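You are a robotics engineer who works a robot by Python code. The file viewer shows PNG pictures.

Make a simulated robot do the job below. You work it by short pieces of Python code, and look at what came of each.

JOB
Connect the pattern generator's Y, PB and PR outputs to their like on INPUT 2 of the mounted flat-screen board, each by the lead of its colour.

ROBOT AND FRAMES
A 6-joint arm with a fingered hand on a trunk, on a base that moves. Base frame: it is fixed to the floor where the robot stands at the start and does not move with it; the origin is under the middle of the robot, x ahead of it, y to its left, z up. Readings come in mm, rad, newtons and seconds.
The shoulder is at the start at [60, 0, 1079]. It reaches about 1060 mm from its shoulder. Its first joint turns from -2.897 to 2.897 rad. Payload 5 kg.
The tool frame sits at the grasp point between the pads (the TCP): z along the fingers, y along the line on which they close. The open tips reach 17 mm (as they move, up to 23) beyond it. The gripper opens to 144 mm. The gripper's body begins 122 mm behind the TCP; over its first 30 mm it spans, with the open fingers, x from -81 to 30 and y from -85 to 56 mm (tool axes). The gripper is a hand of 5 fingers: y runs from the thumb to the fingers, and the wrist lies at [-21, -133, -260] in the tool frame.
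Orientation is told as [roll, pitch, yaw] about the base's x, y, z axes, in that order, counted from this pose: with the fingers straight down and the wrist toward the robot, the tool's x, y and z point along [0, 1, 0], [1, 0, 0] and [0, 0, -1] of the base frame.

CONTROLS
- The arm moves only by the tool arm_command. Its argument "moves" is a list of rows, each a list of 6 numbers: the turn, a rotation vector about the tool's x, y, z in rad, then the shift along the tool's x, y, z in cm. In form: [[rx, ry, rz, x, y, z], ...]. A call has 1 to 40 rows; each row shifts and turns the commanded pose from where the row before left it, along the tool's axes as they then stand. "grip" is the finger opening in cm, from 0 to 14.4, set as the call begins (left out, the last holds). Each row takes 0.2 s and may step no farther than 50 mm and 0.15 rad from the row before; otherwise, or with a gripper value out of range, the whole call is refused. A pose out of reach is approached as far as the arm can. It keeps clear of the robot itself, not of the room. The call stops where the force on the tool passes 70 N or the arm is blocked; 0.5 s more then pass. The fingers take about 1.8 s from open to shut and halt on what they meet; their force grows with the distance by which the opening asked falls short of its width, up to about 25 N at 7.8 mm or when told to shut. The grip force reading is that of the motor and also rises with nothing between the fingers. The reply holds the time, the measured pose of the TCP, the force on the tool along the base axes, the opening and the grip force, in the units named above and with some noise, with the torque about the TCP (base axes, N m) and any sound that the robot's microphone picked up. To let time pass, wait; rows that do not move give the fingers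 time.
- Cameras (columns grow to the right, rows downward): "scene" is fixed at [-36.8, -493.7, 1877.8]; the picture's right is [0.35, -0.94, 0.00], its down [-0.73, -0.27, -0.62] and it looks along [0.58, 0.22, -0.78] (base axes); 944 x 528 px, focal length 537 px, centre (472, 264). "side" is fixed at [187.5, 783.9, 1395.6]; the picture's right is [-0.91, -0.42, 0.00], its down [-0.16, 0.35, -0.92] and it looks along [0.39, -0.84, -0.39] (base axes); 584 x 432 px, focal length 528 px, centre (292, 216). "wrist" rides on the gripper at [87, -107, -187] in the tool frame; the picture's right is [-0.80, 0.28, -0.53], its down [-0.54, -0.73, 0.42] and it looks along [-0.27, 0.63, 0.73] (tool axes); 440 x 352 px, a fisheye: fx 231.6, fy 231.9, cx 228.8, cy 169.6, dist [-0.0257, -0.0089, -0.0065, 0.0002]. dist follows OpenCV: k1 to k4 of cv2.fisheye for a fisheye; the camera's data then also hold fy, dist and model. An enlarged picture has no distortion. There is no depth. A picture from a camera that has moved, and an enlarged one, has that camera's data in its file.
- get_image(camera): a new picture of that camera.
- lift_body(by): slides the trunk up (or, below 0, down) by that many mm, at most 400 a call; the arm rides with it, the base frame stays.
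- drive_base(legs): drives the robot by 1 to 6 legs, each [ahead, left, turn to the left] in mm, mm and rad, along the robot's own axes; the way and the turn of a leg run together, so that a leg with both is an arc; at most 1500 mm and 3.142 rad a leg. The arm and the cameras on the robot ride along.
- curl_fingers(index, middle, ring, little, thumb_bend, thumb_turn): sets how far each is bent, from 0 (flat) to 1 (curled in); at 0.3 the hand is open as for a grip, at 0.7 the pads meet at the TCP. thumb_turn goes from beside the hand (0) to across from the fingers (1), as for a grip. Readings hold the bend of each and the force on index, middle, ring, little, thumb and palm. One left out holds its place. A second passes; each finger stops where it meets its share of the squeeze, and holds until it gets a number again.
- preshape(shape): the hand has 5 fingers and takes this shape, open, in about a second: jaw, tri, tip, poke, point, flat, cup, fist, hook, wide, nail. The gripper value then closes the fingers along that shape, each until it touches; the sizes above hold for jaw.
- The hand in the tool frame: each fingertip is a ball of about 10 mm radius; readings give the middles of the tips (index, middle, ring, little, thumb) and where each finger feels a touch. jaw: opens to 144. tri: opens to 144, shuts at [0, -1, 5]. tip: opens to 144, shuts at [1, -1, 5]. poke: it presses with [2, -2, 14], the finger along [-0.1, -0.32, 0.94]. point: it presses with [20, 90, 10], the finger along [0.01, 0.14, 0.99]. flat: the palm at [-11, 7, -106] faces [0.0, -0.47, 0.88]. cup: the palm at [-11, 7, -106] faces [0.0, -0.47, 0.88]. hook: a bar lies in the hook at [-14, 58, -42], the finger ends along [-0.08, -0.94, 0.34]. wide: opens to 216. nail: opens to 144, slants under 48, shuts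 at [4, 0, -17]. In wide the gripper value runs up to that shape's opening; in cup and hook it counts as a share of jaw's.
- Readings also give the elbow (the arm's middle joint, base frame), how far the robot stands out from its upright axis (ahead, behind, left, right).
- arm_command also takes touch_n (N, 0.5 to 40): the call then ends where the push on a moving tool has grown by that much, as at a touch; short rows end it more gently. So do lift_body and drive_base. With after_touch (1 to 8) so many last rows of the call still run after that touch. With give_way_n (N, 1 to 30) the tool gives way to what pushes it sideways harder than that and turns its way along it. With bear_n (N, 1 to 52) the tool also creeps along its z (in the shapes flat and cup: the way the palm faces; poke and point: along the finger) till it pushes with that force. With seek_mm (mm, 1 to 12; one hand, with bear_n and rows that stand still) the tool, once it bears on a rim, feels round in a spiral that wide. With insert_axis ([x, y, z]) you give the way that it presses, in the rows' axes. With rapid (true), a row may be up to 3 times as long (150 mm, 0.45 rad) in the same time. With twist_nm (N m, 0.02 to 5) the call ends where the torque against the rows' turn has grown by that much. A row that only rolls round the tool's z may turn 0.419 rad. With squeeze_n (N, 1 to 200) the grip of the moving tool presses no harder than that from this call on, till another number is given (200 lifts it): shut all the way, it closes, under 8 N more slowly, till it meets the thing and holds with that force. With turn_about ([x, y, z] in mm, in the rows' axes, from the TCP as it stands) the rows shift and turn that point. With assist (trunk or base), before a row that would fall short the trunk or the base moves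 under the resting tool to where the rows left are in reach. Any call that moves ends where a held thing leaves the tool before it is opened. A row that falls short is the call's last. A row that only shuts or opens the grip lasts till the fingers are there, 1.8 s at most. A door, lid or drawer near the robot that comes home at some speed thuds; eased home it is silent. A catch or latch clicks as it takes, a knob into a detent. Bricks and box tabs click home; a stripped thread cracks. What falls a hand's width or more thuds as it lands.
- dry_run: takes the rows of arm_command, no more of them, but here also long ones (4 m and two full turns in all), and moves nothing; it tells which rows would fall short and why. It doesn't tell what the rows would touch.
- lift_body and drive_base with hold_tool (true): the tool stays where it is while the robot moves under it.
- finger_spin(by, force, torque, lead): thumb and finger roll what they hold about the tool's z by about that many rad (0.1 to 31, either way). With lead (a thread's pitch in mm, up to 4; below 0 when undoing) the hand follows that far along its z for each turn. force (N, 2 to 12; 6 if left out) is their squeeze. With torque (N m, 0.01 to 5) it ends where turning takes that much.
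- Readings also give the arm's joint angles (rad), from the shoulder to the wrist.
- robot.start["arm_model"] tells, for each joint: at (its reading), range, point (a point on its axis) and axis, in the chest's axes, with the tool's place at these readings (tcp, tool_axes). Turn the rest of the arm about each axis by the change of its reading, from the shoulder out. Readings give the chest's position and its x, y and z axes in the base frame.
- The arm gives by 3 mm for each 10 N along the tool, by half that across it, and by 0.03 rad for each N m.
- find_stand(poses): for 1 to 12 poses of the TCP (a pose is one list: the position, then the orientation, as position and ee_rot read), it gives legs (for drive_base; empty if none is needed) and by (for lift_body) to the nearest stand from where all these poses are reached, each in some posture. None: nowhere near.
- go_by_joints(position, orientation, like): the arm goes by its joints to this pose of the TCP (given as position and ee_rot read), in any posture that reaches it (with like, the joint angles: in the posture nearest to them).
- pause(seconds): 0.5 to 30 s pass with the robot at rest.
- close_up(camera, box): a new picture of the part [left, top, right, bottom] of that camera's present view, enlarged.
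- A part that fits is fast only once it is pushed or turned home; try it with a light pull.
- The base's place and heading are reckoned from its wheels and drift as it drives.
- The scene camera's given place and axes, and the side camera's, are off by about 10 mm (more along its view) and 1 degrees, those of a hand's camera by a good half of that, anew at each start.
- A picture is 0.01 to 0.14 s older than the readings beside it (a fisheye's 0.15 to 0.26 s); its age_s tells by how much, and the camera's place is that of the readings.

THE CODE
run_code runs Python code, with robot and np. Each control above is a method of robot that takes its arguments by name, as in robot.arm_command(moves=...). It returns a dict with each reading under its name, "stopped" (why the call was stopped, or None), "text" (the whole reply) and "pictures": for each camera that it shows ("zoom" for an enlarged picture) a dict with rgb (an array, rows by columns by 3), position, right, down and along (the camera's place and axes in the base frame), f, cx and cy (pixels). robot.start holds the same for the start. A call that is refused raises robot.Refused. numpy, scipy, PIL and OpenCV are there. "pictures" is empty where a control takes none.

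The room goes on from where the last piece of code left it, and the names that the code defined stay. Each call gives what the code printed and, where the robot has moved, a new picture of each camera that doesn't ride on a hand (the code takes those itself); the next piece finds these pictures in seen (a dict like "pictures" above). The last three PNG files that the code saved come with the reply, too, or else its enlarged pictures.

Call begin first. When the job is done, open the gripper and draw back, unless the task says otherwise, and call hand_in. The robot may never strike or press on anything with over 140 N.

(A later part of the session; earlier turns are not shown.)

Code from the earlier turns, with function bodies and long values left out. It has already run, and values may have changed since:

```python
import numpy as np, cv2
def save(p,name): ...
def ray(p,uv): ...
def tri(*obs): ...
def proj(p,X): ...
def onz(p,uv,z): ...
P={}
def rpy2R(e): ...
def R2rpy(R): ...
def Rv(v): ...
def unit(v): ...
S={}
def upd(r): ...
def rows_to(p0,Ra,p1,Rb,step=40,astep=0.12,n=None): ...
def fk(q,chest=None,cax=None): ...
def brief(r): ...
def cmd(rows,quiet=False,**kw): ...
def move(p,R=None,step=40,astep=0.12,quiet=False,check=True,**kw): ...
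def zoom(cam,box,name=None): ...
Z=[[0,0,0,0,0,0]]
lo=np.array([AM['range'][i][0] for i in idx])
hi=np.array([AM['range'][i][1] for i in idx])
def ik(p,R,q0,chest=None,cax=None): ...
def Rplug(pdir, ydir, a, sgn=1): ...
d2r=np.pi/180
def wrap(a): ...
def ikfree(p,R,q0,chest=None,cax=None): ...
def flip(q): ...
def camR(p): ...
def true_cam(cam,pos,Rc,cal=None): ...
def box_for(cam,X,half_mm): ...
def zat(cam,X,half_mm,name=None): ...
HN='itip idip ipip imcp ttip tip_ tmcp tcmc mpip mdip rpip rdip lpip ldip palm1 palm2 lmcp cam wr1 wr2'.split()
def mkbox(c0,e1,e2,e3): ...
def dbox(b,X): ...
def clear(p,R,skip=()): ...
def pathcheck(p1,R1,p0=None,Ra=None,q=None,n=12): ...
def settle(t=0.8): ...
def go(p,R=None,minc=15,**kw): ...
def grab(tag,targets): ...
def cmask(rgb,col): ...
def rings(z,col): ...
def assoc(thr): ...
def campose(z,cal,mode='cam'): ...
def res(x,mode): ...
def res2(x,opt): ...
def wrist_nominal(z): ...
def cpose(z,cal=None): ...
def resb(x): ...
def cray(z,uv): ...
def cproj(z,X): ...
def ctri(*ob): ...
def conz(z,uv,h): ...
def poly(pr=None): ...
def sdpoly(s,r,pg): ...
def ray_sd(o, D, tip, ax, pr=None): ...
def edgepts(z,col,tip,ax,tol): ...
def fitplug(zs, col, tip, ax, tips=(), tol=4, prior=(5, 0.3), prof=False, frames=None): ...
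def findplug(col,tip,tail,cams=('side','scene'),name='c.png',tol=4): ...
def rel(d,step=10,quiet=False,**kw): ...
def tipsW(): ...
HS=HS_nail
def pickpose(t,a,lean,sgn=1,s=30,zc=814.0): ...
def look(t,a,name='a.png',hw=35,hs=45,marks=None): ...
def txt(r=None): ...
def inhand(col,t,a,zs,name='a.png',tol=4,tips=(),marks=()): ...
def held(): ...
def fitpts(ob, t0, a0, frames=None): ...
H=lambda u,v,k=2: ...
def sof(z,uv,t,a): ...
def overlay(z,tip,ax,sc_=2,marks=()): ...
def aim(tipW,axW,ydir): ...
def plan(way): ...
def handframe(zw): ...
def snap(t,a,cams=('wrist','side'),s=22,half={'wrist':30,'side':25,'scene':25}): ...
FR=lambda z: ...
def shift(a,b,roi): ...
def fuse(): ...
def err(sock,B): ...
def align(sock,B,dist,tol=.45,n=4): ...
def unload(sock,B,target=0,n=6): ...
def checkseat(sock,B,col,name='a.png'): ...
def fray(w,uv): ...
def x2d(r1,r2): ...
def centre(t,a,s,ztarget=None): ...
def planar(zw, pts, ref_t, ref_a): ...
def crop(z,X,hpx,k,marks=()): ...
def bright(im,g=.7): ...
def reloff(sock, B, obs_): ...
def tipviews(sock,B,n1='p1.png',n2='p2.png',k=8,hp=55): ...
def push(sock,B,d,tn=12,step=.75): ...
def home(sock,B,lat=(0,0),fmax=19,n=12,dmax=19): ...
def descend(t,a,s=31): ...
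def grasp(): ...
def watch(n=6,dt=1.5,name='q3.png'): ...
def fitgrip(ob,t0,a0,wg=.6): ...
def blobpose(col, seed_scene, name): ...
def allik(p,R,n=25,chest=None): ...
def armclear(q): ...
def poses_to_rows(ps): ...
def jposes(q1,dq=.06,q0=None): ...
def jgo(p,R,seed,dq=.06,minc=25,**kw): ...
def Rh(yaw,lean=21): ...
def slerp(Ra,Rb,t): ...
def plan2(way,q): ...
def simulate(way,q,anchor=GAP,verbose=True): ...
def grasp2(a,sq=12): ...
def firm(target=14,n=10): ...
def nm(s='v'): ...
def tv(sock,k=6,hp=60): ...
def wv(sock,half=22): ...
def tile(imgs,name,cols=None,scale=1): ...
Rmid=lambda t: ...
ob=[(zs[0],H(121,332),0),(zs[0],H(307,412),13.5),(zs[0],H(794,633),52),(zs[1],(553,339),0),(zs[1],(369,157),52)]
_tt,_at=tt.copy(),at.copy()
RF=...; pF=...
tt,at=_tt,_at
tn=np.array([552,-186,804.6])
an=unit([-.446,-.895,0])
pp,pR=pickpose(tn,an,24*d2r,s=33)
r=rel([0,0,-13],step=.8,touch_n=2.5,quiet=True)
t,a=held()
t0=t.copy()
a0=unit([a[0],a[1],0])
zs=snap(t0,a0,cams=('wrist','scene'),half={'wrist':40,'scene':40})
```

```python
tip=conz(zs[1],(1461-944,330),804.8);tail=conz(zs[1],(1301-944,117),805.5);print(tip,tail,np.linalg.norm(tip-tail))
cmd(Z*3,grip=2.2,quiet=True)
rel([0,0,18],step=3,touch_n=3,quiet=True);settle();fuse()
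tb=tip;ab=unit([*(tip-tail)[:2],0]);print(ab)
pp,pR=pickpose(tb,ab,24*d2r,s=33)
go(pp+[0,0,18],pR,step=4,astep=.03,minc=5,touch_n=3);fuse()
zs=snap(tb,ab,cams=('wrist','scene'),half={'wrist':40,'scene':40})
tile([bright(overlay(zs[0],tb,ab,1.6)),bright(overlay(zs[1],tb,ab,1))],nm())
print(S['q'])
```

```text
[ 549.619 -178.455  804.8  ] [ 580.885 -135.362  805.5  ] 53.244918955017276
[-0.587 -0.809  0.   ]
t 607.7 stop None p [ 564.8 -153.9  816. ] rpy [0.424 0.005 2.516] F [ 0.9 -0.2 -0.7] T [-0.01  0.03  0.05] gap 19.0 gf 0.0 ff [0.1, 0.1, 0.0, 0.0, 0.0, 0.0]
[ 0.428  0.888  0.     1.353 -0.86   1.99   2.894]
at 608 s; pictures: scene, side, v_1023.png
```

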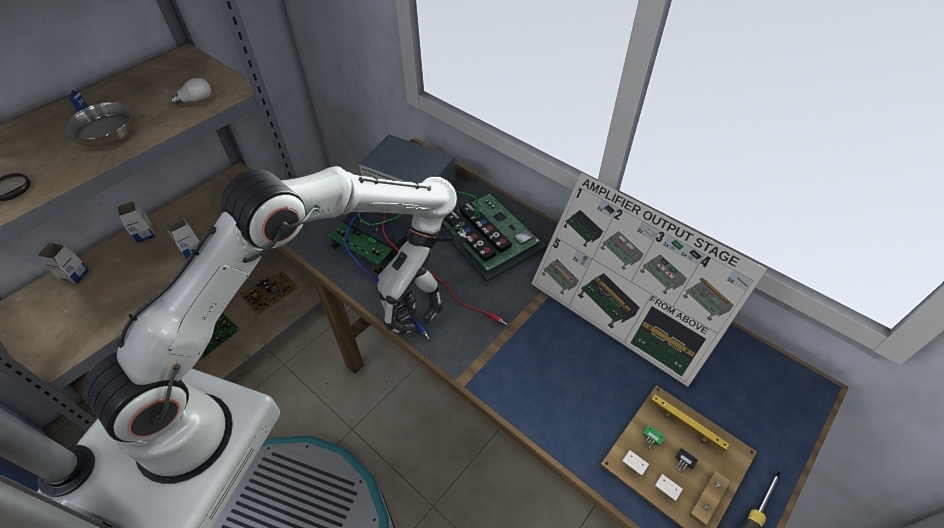

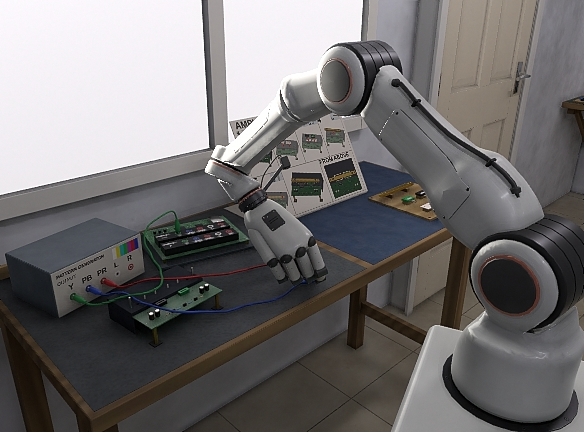

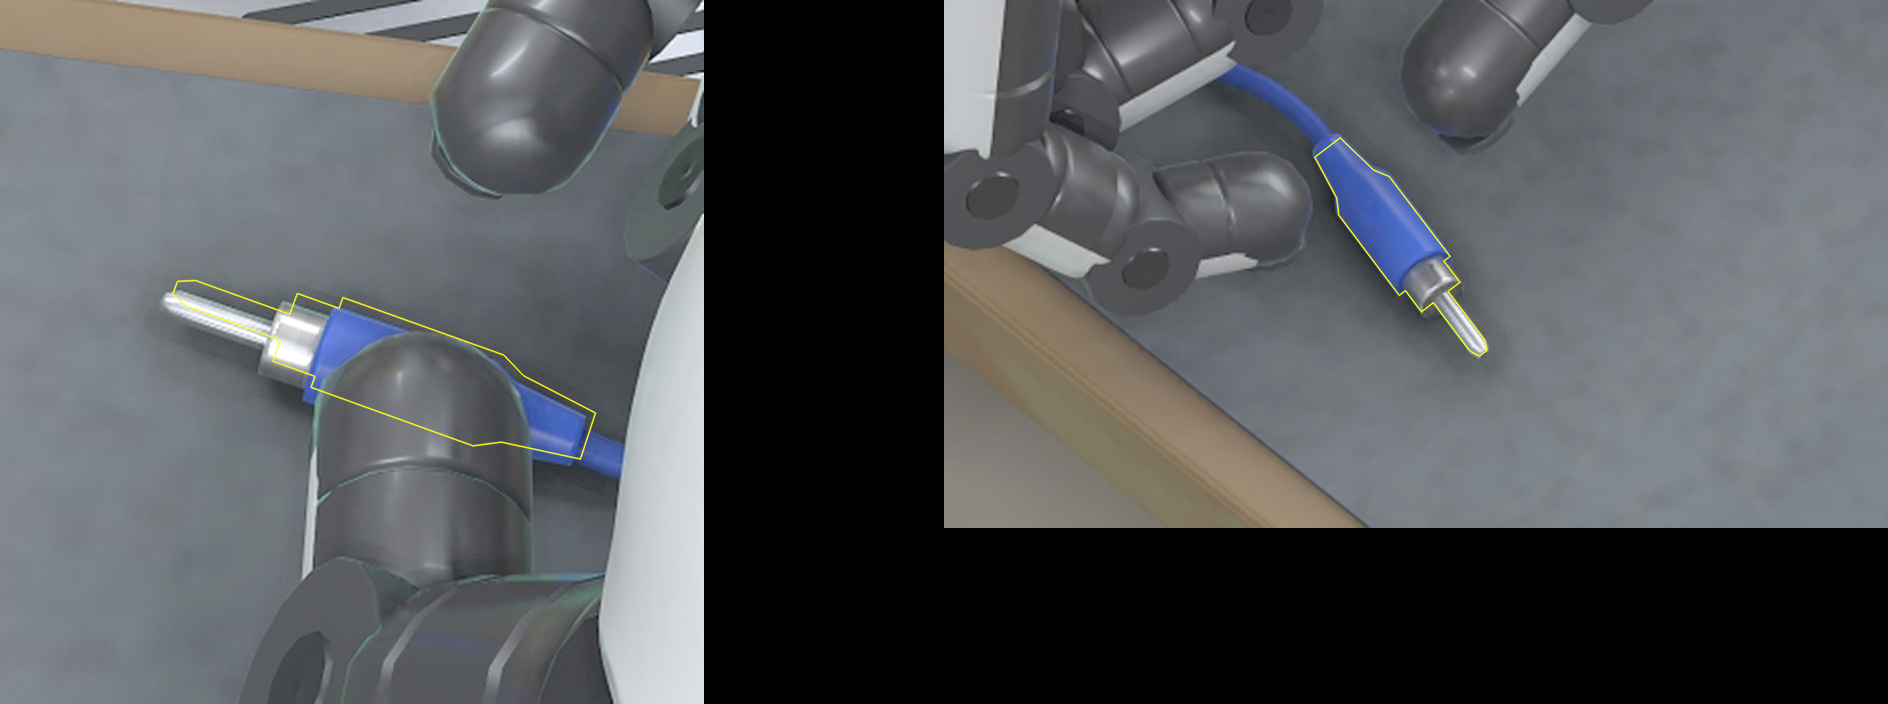

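```python
print(lo,hi)
move(pp+[0,0,5],pR,step=4,touch_n=3);settle();fuse()
descend(tb,ab,33)
tt=S['R'].T@(tb+ab*1.5-S['p']);at=S['R'].T@ab;print(tt,at)
grasp2(ab,sq=17)
t,a=held()
zs=snap(t,a,cams=('wrist','scene'))
tile([bright(overlay(zs[0],t,a,2)),bright(overlay(zs[1],t,a,1.0))],nm())
```

```text
[-2.862 -1.466  0.035 -2.862 -2.862 -3.002] [2.862 2.059 2.566 2.862 2.862 3.002]
t 609.0 stop None p [ 565.5 -153.8  802.8] rpy [ 0.419 -0.003  2.515] F [ 0.5 -0.5 -0.2] T [-0.04  0.01  0.  ] gap 19.0 gf 0.0 ff [0.1, 0.0, 0.1, 0.0, 0.0, 0.1]
centre err [-0.886 -0.618] ball z 818.5836011667747
centre err [ 0.591 -0.507] ball z 818.8968914533572
time_s: 614.4 | position: [565.5, -152.9, 796.0] | ee_rot: [0.419, -0.004, 2.514] | wrist_force: [0.0, 1.1, 0.0] | mean force: [-0.14, -0.03, 0.23] | torque: [0.0, 0.01, 0.0] | finger_gap: 23.0 | grip_force: 0.1 | finger forces: [0.1, 0.0, 0.1, 0.0, 0.1, 0.1] | fingertips: [[4.5, 21.5, -15.8], [-12.6, -6.2, -67.1], [-35.3, -9.5, -78.5], [-51.3, -12.0, -88.0], [2.9, -23.6, -17.8]]
stopped in row 11: the force on the tool changed by as much as was asked; the commanded pose now lies on the row's line, as far along as the tool got [array([ 550.21 , -138.917,  812.157]), array([ 588.085, -163.515,  813.166])]
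centre err [ 0.516 -0.19 ] ball z 812.6617434691203
[32.494 -1.225  4.621] [0.914 0.001 0.407]
time_s: 617.5 | position: [565.5, -152.9, 796.4] | ee_rot: [0.419, -0.004, 2.514] | wrist_force: [0.3, -0.8, 2.5] | mean force: [0.03, -0.7, 1.71] | torque: [0.0, 0.0, 0.0] | finger_gap: 4.2 | grip_force: 3.2 | finger forces: [2.9, 0.0, 0.0, 0.1, 3.1, 0.0] | fingertips: [[5.0, 9.7, -16.0], [-12.1, -4.2, -77.2], [-34.9, -7.9, -87.0], [-52.7, -9.5, -95.9], [3.0, -15.8, -17.9]] | touch: [[2.9, 3.4, -13.4], -, -, -, [0.9, -6.8, -12.3]]
time_s: 619.4 | position: [570.9, -146.8, 820.0] | ee_rot: [0.419, -0.004, 2.514] | wrist_force: [-0.1, -0.7, -0.1] | torque: [0.01, 0.0, 0.0] | finger_gap: 4.2 | grip_force: 2.8 | finger forces: [2.5, 0.0, 0.0, 0.0, 2.4, 0.0] | fingertips: [[5.0, 9.7, -16.0], [-12.1, -4.2, -77.2], [-34.9, -7.9, -87.0], [-52.7, -9.5, -95.9], [3.0, -15.8, -17.9]] | touch: [[2.6, 2.3, -11.2], -, -, -, [1.6, -6.8, -10.5]]
time_s: 623.1 | position: [570.8, -147.2, 820.0] | ee_rot: [0.419, -0.004, 2.514] | wrist_force: [-0.6, 0.0, 0.0] | mean force: [-0.07, 0.08, -0.31] | torque: [-0.01, -0.01, -0.03] | finger_gap: 2.4 | grip_force: 7.5 | finger forces: [6.8, 0.0, 0.0, 0.1, 6.5, 0.1] | fingertips: [[5.0, 9.7, -16.0], [-11.5, -3.0, -83.1], [-35.8, -6.3, -91.7], [-52.0, -7.6, -100.8], [3.1, -13.9, -17.7]] | touch: [[2.7, 2.4, -8.9], -, -, -, [1.9, -6.4, -8.8]]
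at 623 s; pictures: scene, side, v_1024.png
```

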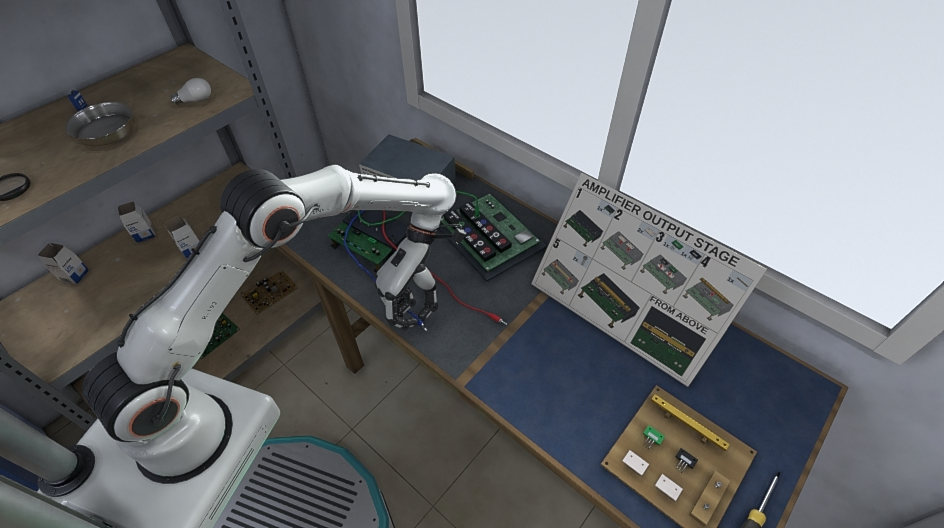

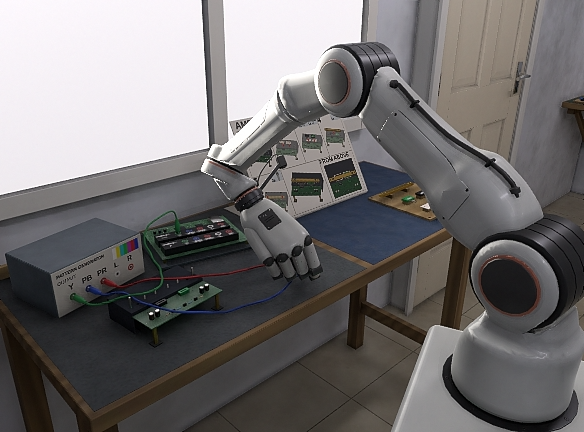

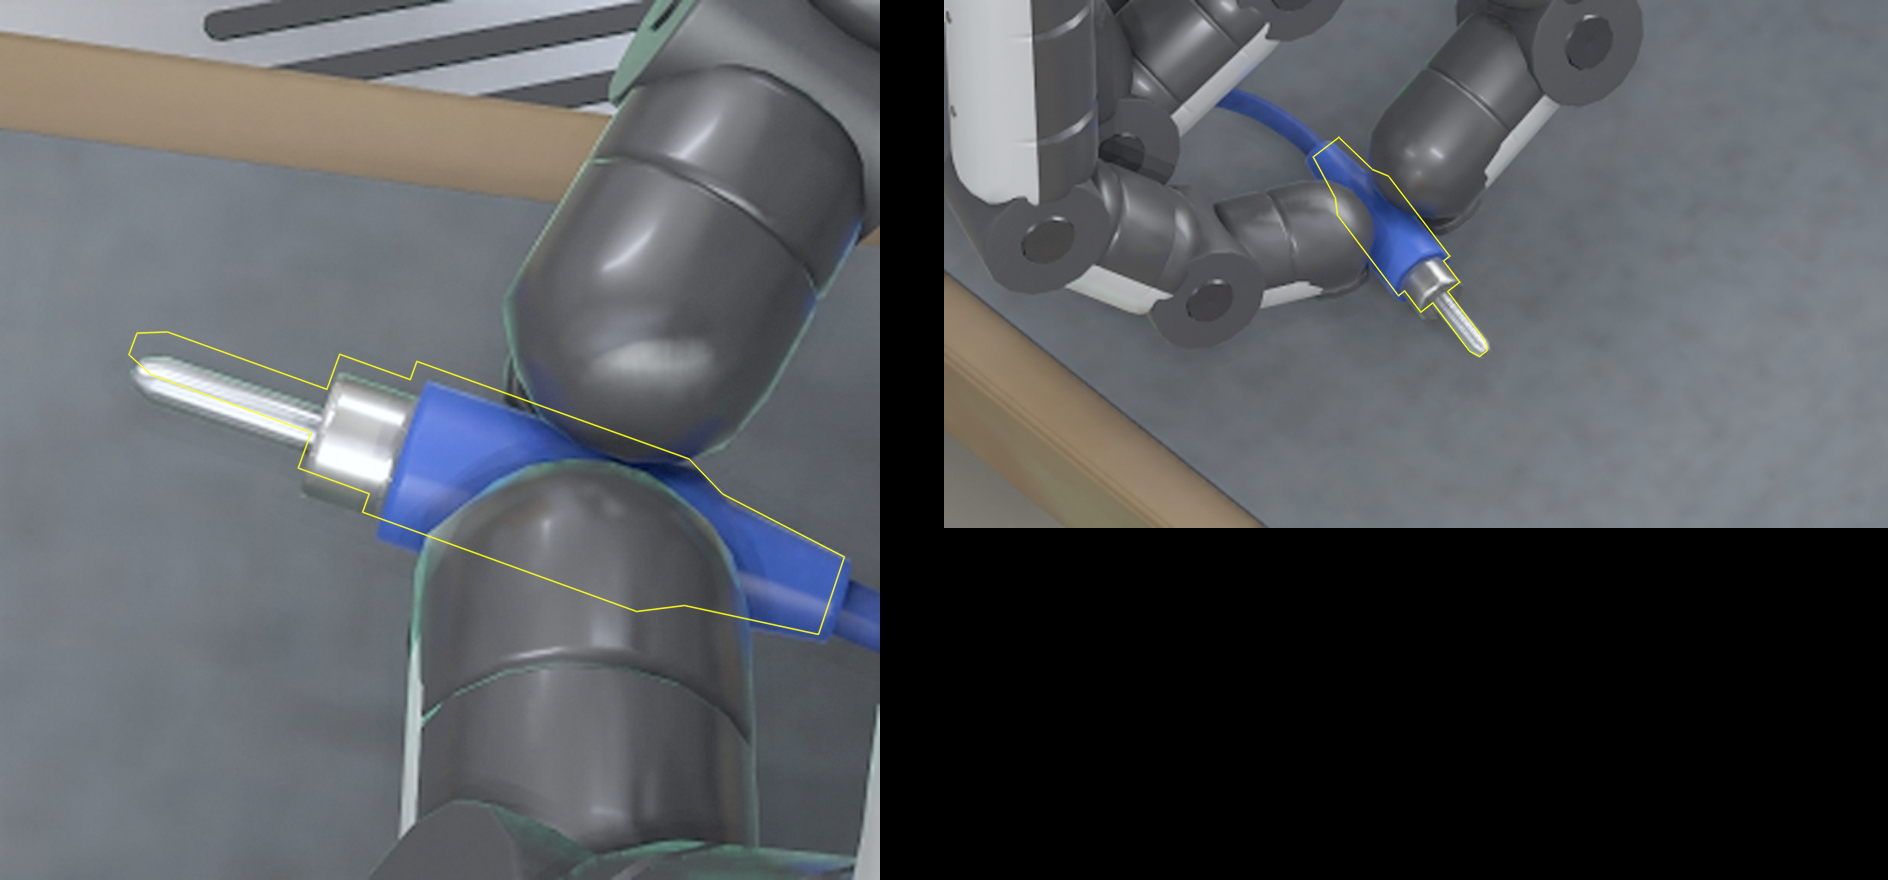

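```python
ob=[(zs[0],H(132,373),0),(zs[0],H(323,436),13.5),(zs[0],H(838,602),52),(zs[1],(542,353),0),(zs[1],(378,147),52)]
tt,at=fitpts(ob,tt,at,lambda z:z['fr']);print(tt,at,np.degrees(np.arcsin(at[2])))
pI,RI=aim(P['2PB']+[0,0,60],[0,0,-1],[0,1,0]);R_a=S['R'].copy();Rmid=lambda t:slerp(R_a,RI,t)
wayB=[(np.array([565,-125,870.]),Rmid(.1)),(np.array([560,-90,940.]),Rmid(.3)),(np.array([570,-50,1015.]),Rmid(.5)),(np.array([650,-45,1055.]),Rmid(.75)),(np.array([745,-85,1045.]),Rmid(.92)),(np.array([850,-150,1010.]),RI),(pI+[-5,0,40],RI),(pI,RI)]
simulate([(S['p'],S['R'])]+wayB,S['q'])
```

```text
fit rms 0.15
[30.969 -2.002  6.284] [ 0.906 -0.025  0.423] 25.04965527023276
[ 565. -125.  870.] ((23.9, 'table', 'itip'), array([ 0.46,  0.7 ,  0.  ,  1.48, -0.7 ,  1.94,  2.88]), 'min|q6|', 1.94, 'inlim', True, np.float64(0.0)) plug dir [-0.61 -0.77 -0.16] span 314
[560. -90. 940.] ((72.9, 'table', 'itip'), array([ 0.56,  0.41,  0.  ,  1.69, -0.39,  1.83,  2.83]), 'min|q6|', 1.83, 'inlim', True, np.float64(0.0)) plug dir [-0.63 -0.63 -0.45] span 314
[ 570.  -50. 1015.] ((140.7, 'table', 'itip'), array([ 0.66,  0.17,  0.  ,  1.84, -0.09,  1.79,  2.75]), 'min|q6|', 1.79, 'inlim', True, np.float64(0.0)) plug dir [-0.55 -0.45 -0.7 ] span 326
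[ 650.  -45. 1055.] ((204.3, 'amp', 'itip'), array([0.74, 0.16, 0.  , 1.88, 0.38, 1.65, 2.65]), 'min|q6|', 1.65, 'inlim', True, np.float64(0.0)) plug dir [-0.33 -0.21 -0.92] span 313
[ 745.  -85. 1045.] ((184.0, 'pins', 'itip'), array([0.76, 0.37, 0.  , 1.78, 0.74, 1.55, 2.49]), 'min|q6|', 1.55, 'inlim', True, np.float64(0.0)) plug dir [-0.11 -0.06 -0.99] span 303
[ 850. -150. 1010.] ((160.3, 'blocks', 'ttip'), array([0.74, 0.71, 0.  , 1.42, 0.9 , 1.54, 2.47]), 'min|q6|', 1.54, 'inlim', True, np.float64(0.0)) plug dir [ 0. -0. -1.] span 330
[ 910. -192.  971.] ((121.5, 'blocks', 'itip'), array([0.73, 0.98, 0.  , 1.05, 0.87, 1.56, 2.58]), 'min|q6|', 1.54, 'inlim', True, np.float64(0.0)) plug dir [ 0. -0. -1.] span 362
[ 915. -192.  931.] ((81.5, 'blocks', 'itip'), array([0.72, 1.05, 0.  , 1.02, 0.89, 1.54, 2.54]), 'min|q6|', 1.54, 'inlim', True, np.float64(0.0)) plug dir [ 0. -0. -1.] span 350
at 623 s; pictures: none, as the robot has not moved
```

```python
ims=[]
for w in wayB[:3]:
    r=go(*w,step=8,astep=.04,minc=10,touch_n=2.5)
    ims.append(zoom('side',[60,150,340,360]));print(S['r']['mean force'])
    if r['stopped'] or np.linalg.norm(S['r']['mean force'])>1.2: break
t,a=held();zw=zat('wrist',t-22*a,30)
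tile(ims+[bright(overlay(zw,t,a,1))],nm(),cols=2,scale=1.3)
```

```text
t 626.6 stop None p [ 564.1 -126.1  869.2] rpy [0.272 0.064 2.43 ] F [ 0.   0.2 -0.5] T [-0.07  0.    0.02] gap 1.8 gf 7.6 ff [6.2, 0.0, 0.0, 0.0, 5.7, 0.0]
[-0.42, -0.15, -0.21]
t 631.4 stop None p [561.6 -90.5 940.3] rpy [-0.035  0.151  2.25 ] F [-0.2 -0.1 -0.5] T [ 0.    0.   -0.01] gap 1.8 gf 7.8 ff [6.4, 0.0, 0.0, 0.0, 5.7, 0.0]
[0.11, -0.17, 0.17]
t 635.9 stop None p [ 568.2  -49.4 1015.6] rpy [-0.365  0.177  2.036] F [ 1.8 -0.6  0.5] T [-0.02  0.02  0.01] gap 1.7 gf 7.8 ff [6.7, 0.1, 0.1, 0.0, 6.1, 0.0]
[-0.07, -0.13, 0.19]
at 636 s; pictures: scene, side, v_1025.png
```

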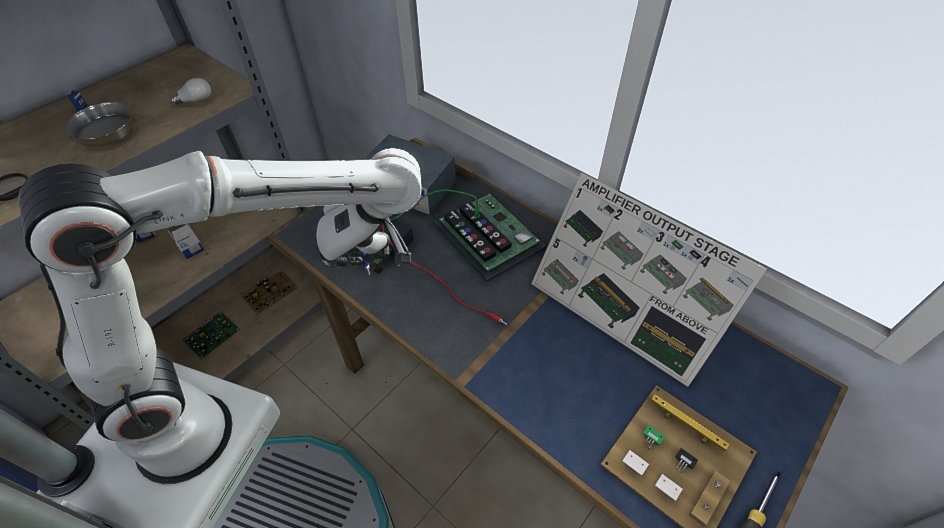

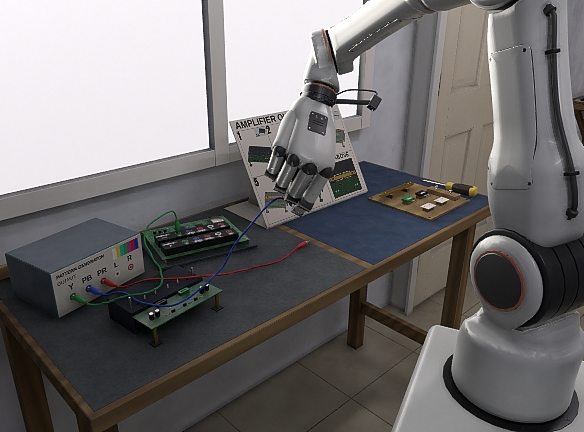

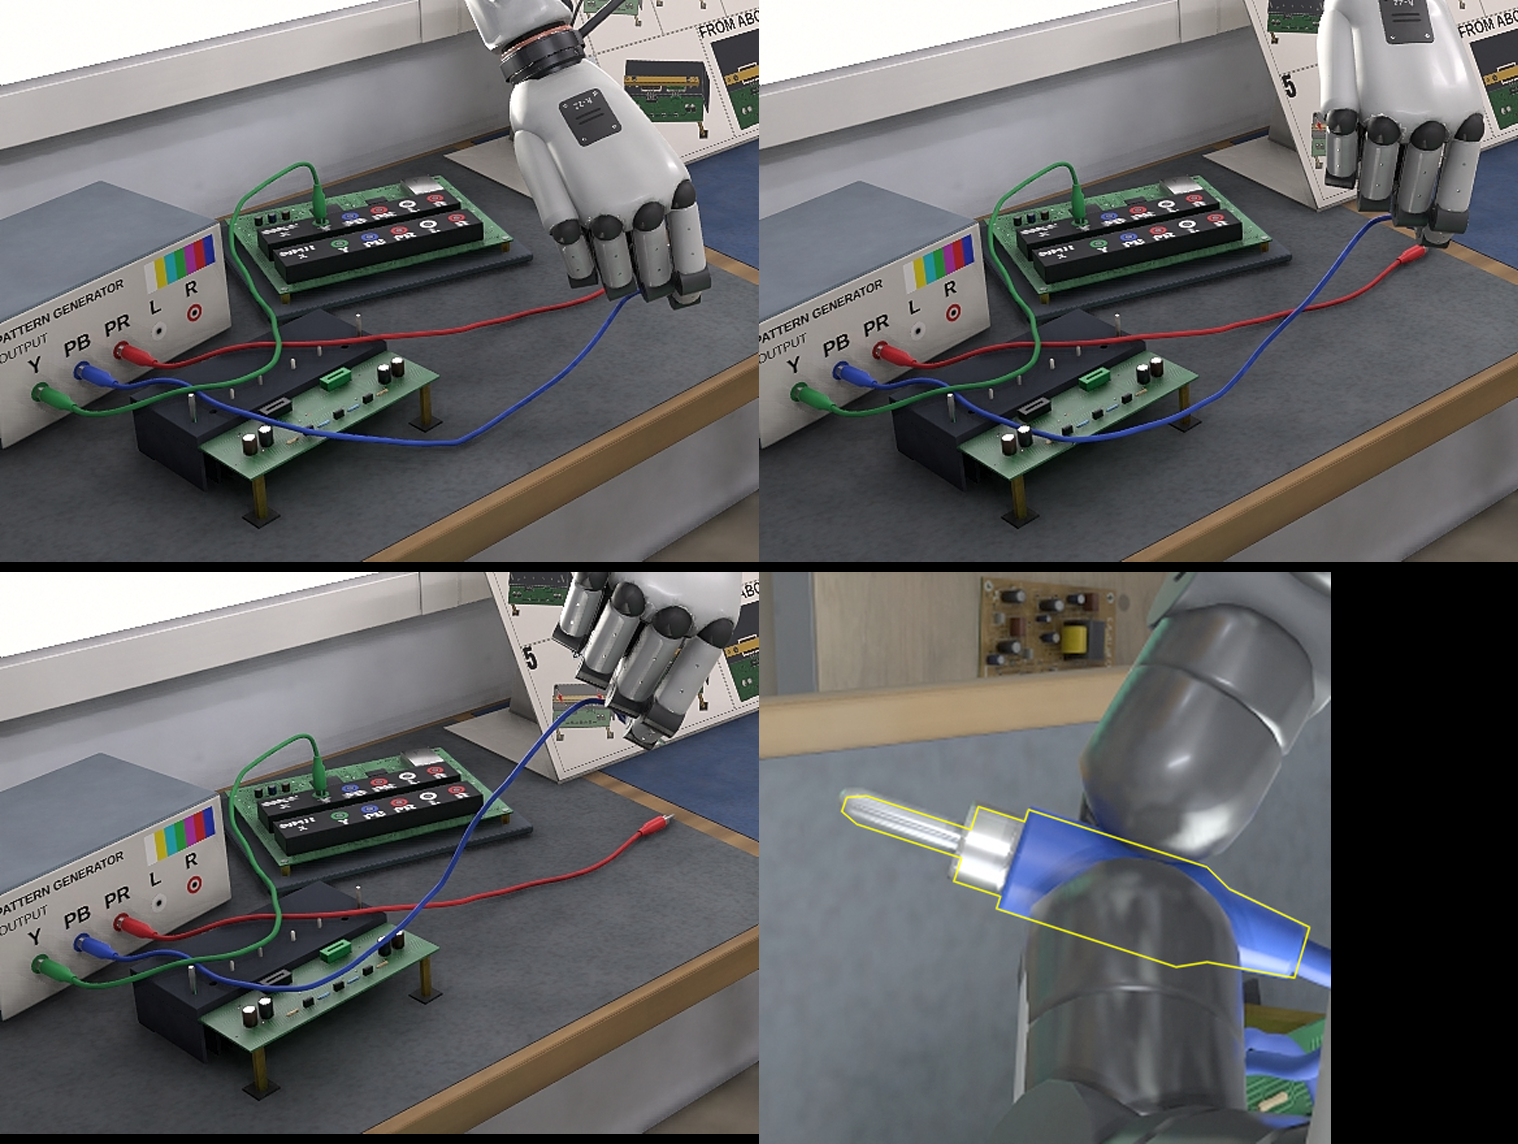

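```python
ims=[]
for w in wayB[3:5]:
    r=go(*w,step=8,astep=.04,minc=10,touch_n=2.5)
    ims.append(zoom('side',[60,130,340,340]));print(S['r']['mean force'])
    if r['stopped'] or np.linalg.norm(S['r']['mean force'])>1.2: break
t,a=held();zw=zat('wrist',t-22*a,30)
tile(ims+[zoom('side',[80,250,200,340]),bright(overlay(zw,t,a,1))],nm(),cols=2,scale=1.3)
```

```text
t 640.8 stop None p [ 649.2  -44.6 1054.8] rpy [-0.764  0.133  1.784] F [-0.2  0.7 -0.7] T [ 0.03  0.   -0.03] gap 1.7 gf 8.0 ff [7.9, 0.1, 0.0, 0.0, 7.2, 0.1]
[-0.18, 0.37, -0.27]
t 646.3 stop None p [ 745.7  -85.9 1044.2] rpy [-1.013  0.027  1.631] F [ 1.1  0.3 -0.1] T [-0.02  0.    0.  ] gap 1.7 gf 7.4 ff [8.0, 0.0, 0.0, 0.0, 7.4, 0.0]
[0.14, -0.03, -0.08]
at 646 s; pictures: scene, side, v_1026.png
```

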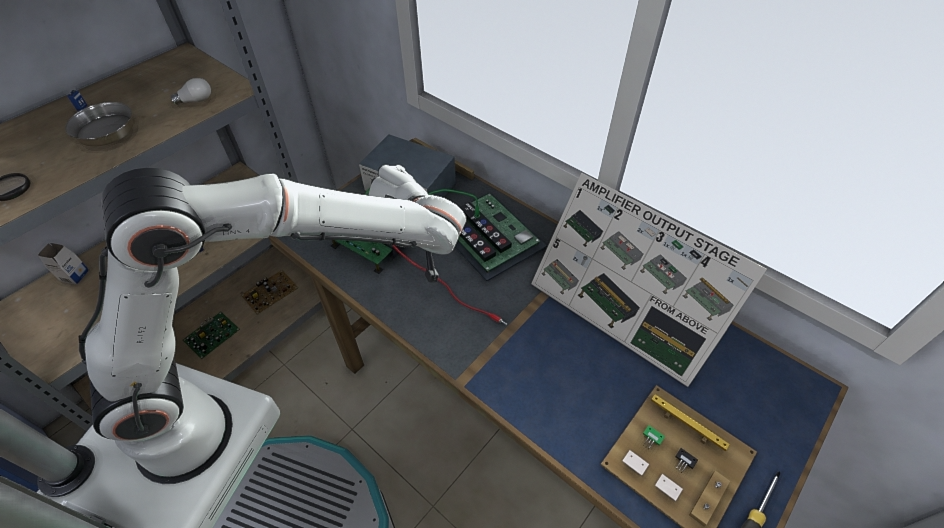

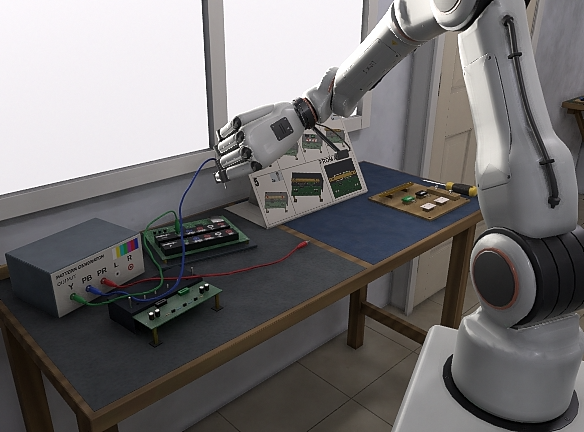

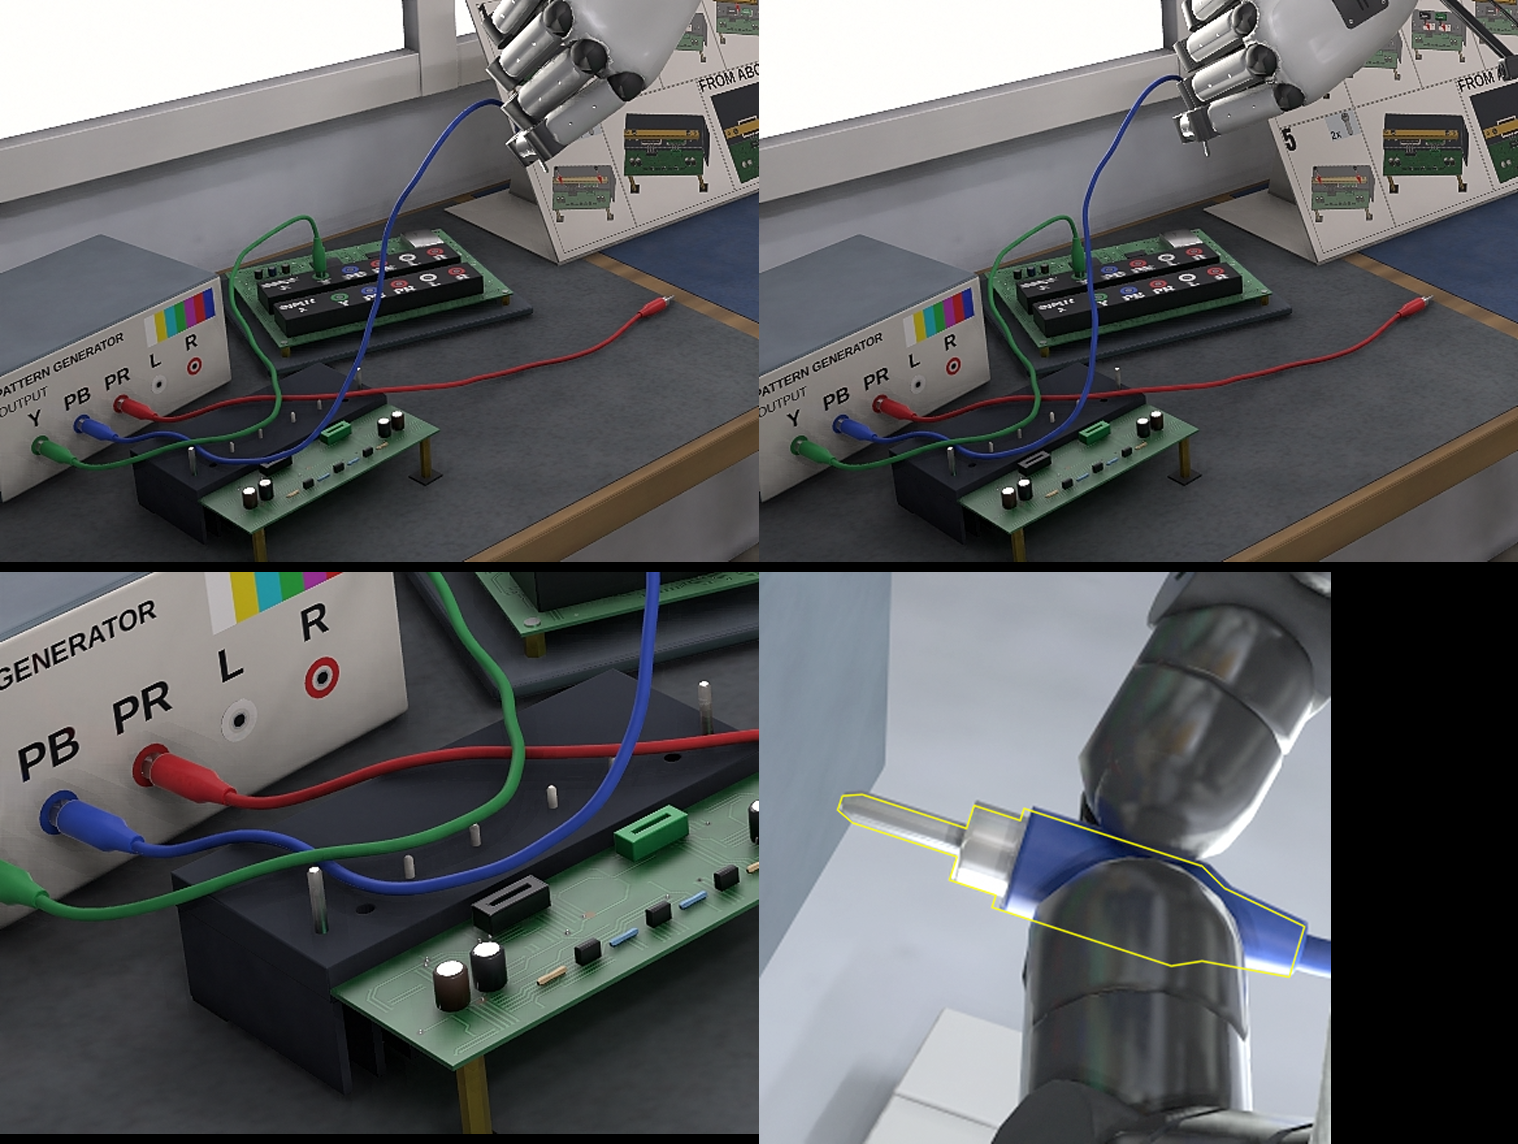

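```python
ims=[]
for w in [(np.array([820,-115,1050.]),RI),(np.array([875,-160,1015.]),RI)]:
    r=go(*w,step=7,astep=.04,minc=10,touch_n=2.5)
    ims.append(zoom('side',[60,130,340,340]));print(S['r']['mean force'])
    if r['stopped'] or np.linalg.norm(S['r']['mean force'])>1.0: break
t,a=held();zw=zat('wrist',t-22*a,30)
tile(ims+[zoom('side',[80,250,200,340]),bright(overlay(zw,t,a,1))],nm(),cols=2,scale=1.3)
```

```text
t 651.0 stop None p [ 818.2 -113.2 1049.9] rpy [-1.133 -0.027  1.573] F [ 0.6 -0.1 -0.8] T [-0.03  0.02 -0.01] gap 1.7 gf 7.6 ff [7.2, 0.0, 0.0, 0.1, 6.7, 0.0]
[-0.24, -0.12, -0.65]
t 655.6 stop None p [ 877.9 -161.  1014.8] rpy [-1.133 -0.027  1.573] F [1.  0.9 0.2] T [0.   0.01 0.03] gap 1.7 gf 7.4 ff [6.9, 0.0, 0.0, 0.0, 6.3, 0.0]
[-0.03, 0.12, -0.01]
at 656 s; pictures: scene, side, v_1027.png
```

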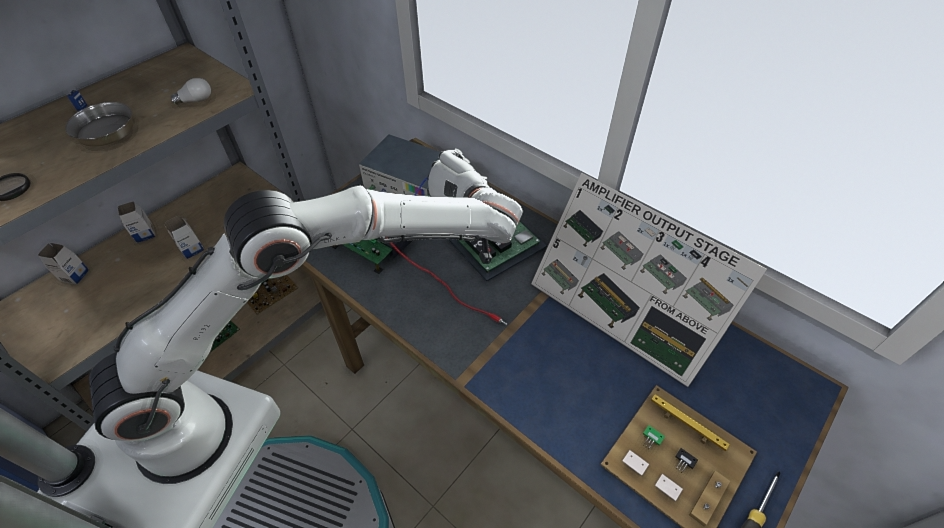

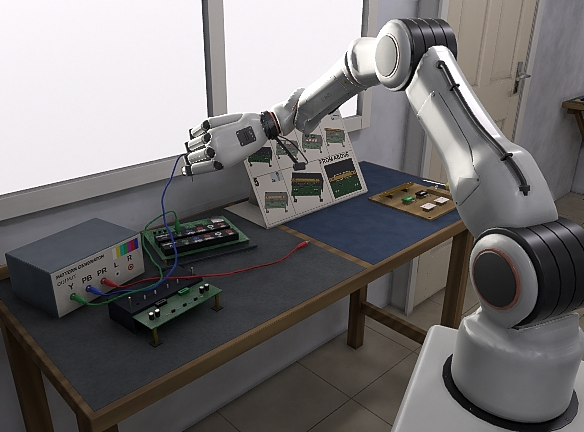

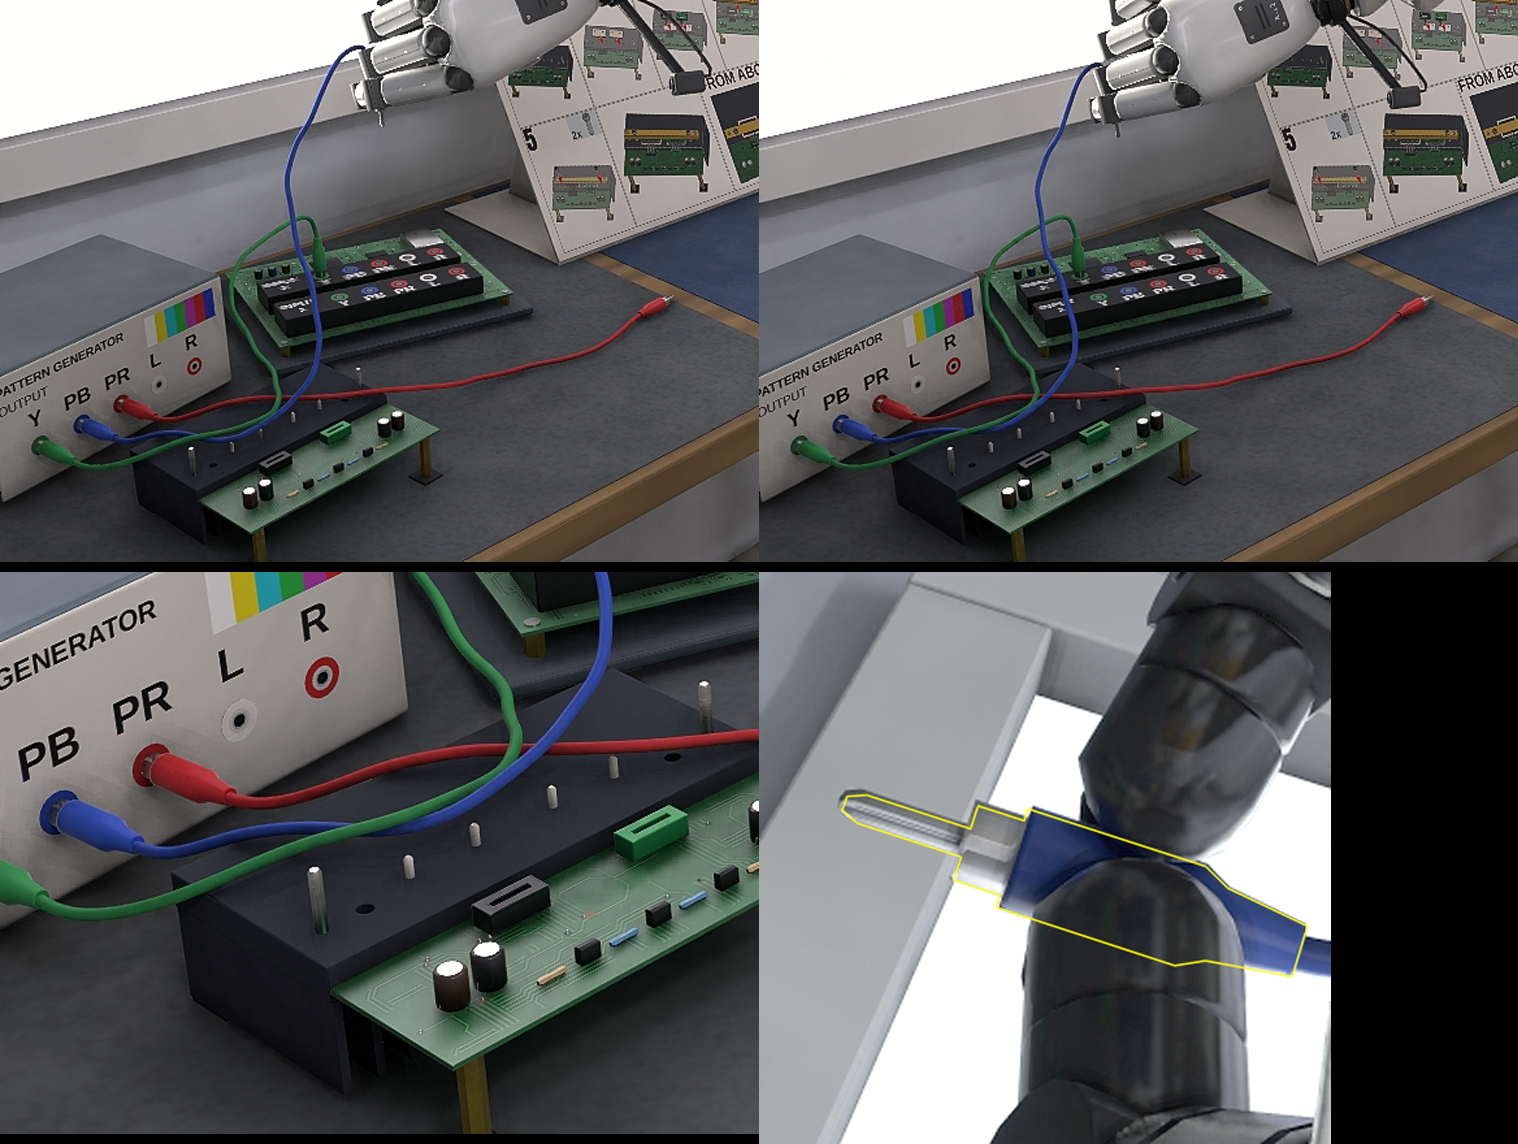

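```python
print([(n,np.round(h,1)) for n,h in zip(HN,HS)])
def plugclear(p,R,sock,h=60):
    X=p+HS[:,:3]@R.T;c=P[sock];zz=np.clip(X[:,2],c[2],c[2]+h);d=np.sqrt((X[:,0]-c[0])**2+(X[:,1]-c[1])**2+(X[:,2]-zz)**2)-HS[:,3]-5.5;i=d.argsort()[:3];return [(HN[k],round(d[k],1)) for k in i]
for yaw in (0,10,20,30):
    yd=[-np.sin(yaw*d2r),np.cos(yaw*d2r),0]
    pF,RF=aim(P['2PB']+[0,0,-16],[0,0,-1],yd);print(yaw,plugclear(pF,RF,'2Y'),clear(pF,RF)[:4],ikfree(pF,RF,S['q']))
```

```text
[('itip', array([  4. ,  17. , -16. ,  12.5])), ('idip', array([  6.,  36., -31.,  12.])), ('ipip', array([  9.,  52., -58.,  13.])), ('imcp', array([ 10.,  45., -95.,  18.])), ('ttip', array([  3. , -18. , -17.5,  13. ])), ('tip_', array([  3., -43., -28.,  13.])), ('tmcp', array([  5., -50., -68.,  19.])), ('tcmc', array([   5.,  -40., -110.,   27.])), ('mpip', array([-16.,  32., -33.,  12.])), ('mdip', array([-14.,   4., -40.,  12.])), ('rpip', array([-39.,  30., -40.,  12.])), ('rdip', array([-37.,   2., -48.,  12.])), ('lpip', array([-62.,  24., -52.,  12.])), ('ldip', array([-55.,  -3., -60.,  12.])), ('palm1', array([ -20.,   10., -130.,   45.])), ('palm2', array([ -20.,  -40., -165.,   45.])), ('lmcp', array([ -62.,   25., -105.,   22.])), ('cam', array([  87., -107., -187.,   25.])), ('wr1', array([ -21.,  -90., -205.,   50.])), ('wr2', array([ -21., -133., -260.,   68.]))]
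0 [('itip', np.float64(7.5)), ('rpip', np.float64(13.0)), ('mpip', np.float64(15.9))] [(5.5, 'blocks', 'itip'), (16.5, 'board', 'itip'), (28.2, 'table', 'cam'), (81.4, 'poster', 'cam')] (array([0.721, 1.181, 0.   , 0.976, 0.929, 1.513, 2.462]), np.float64(3.648599483103183e-13))
10 [('itip', np.float64(10.8)), ('rpip', np.float64(17.3)), ('mpip', np.float64(20.4))] [(5.5, 'blocks', 'itip'), (16.5, 'board', 'itip'), (28.2, 'table', 'cam'), (49.4, 'poster', 'cam')] (array([0.734, 1.395, 0.   , 0.565, 0.695, 1.789, 2.495]), np.float64(6.150255222811049e-13))
20 [('itip', np.float64(13.9)), ('rpip', np.float64(21.4)), ('mpip', np.float64(24.7))] [(5.5, 'blocks', 'itip'), (16.5, 'board', 'itip'), (18.0, 'poster', 'cam'), (28.2, 'table', 'cam')] (array([0.734, 1.581, 0.   , 0.205, 0.534, 2.019, 2.482]), np.float64(23.04056908593456))
30 [('itip', np.float64(16.9)), ('rpip', np.float64(25.2)), ('ttip', np.float64(26.8))] [(-15.1, 'poster', 'cam'), (5.5, 'blocks', 'itip'), (16.5, 'board', 'itip'), (28.2, 'table', 'cam')] (array([0.73 , 1.573, 0.   , 0.205, 0.419, 2.146, 2.349]), np.float64(54.685673296352455))
at 656 s; pictures: none, as the robot has not moved
```

```python
yd=[-np.sin(4*d2r),np.cos(4*d2r),0]
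pI,RI=aim(P['2PB']+[0,0,50],[0,0,-1],yd)
go(pI+[-8,-3,45],RI,step=7,astep=.04,minc=10,touch_n=2.5)
go(pI,RI,step=5,astep=.04,minc=10,touch_n=2.5);fuse()
z1=zoom('side',[110,150,270,270])
t,a=held()
zwA=zat('wrist',P['2PB']+[0,0,26],40);zwA['fr']=handframe(zwA)
zsA=zat('side',P['2PB']+[0,0,26],35);zsA['fr']=zwA['fr']
tile([z1],nm(),scale=1.5)
tile([bright(overlay(zwA,None,None,2,marks=[P['2PB'],t])),bright(overlay(zsA,None,None,1.6,marks=[P['2PB'],P['2PR'],t]))],nm())
print('wrist',cproj(zwA,P['2PB'])*2+.5,cproj(zwA,t)*2+.5,'side',cproj(zsA,P['2PB'])*1.6+.3,cproj(zsA,t)*1.6+.3)
```

```text
t 659.6 stop None p [ 906.4 -194.5  967.9] rpy [-1.136 -0.025  1.635] F [-0.9 -0.1  0.2] T [ 0.05 -0.01  0.01] gap 1.7 gf 7.7 ff [7.1, 0.0, 0.1, 0.1, 6.6, 0.1]
t 662.9 stop None p [ 913.1 -191.1  921.4] rpy [-1.134 -0.026  1.645] F [0.  0.9 0.5] T [ 0.02 -0.02  0.  ] gap 1.7 gf 7.2 ff [7.1, 0.1, 0.1, 0.0, 6.7, 0.1]
wrist [204.181 358.948] [684.972 507.768] side [480.811 512.731] [464.922 194.225]
at 663 s; pictures: scene, side, v_1028.png, v_1029.png
```

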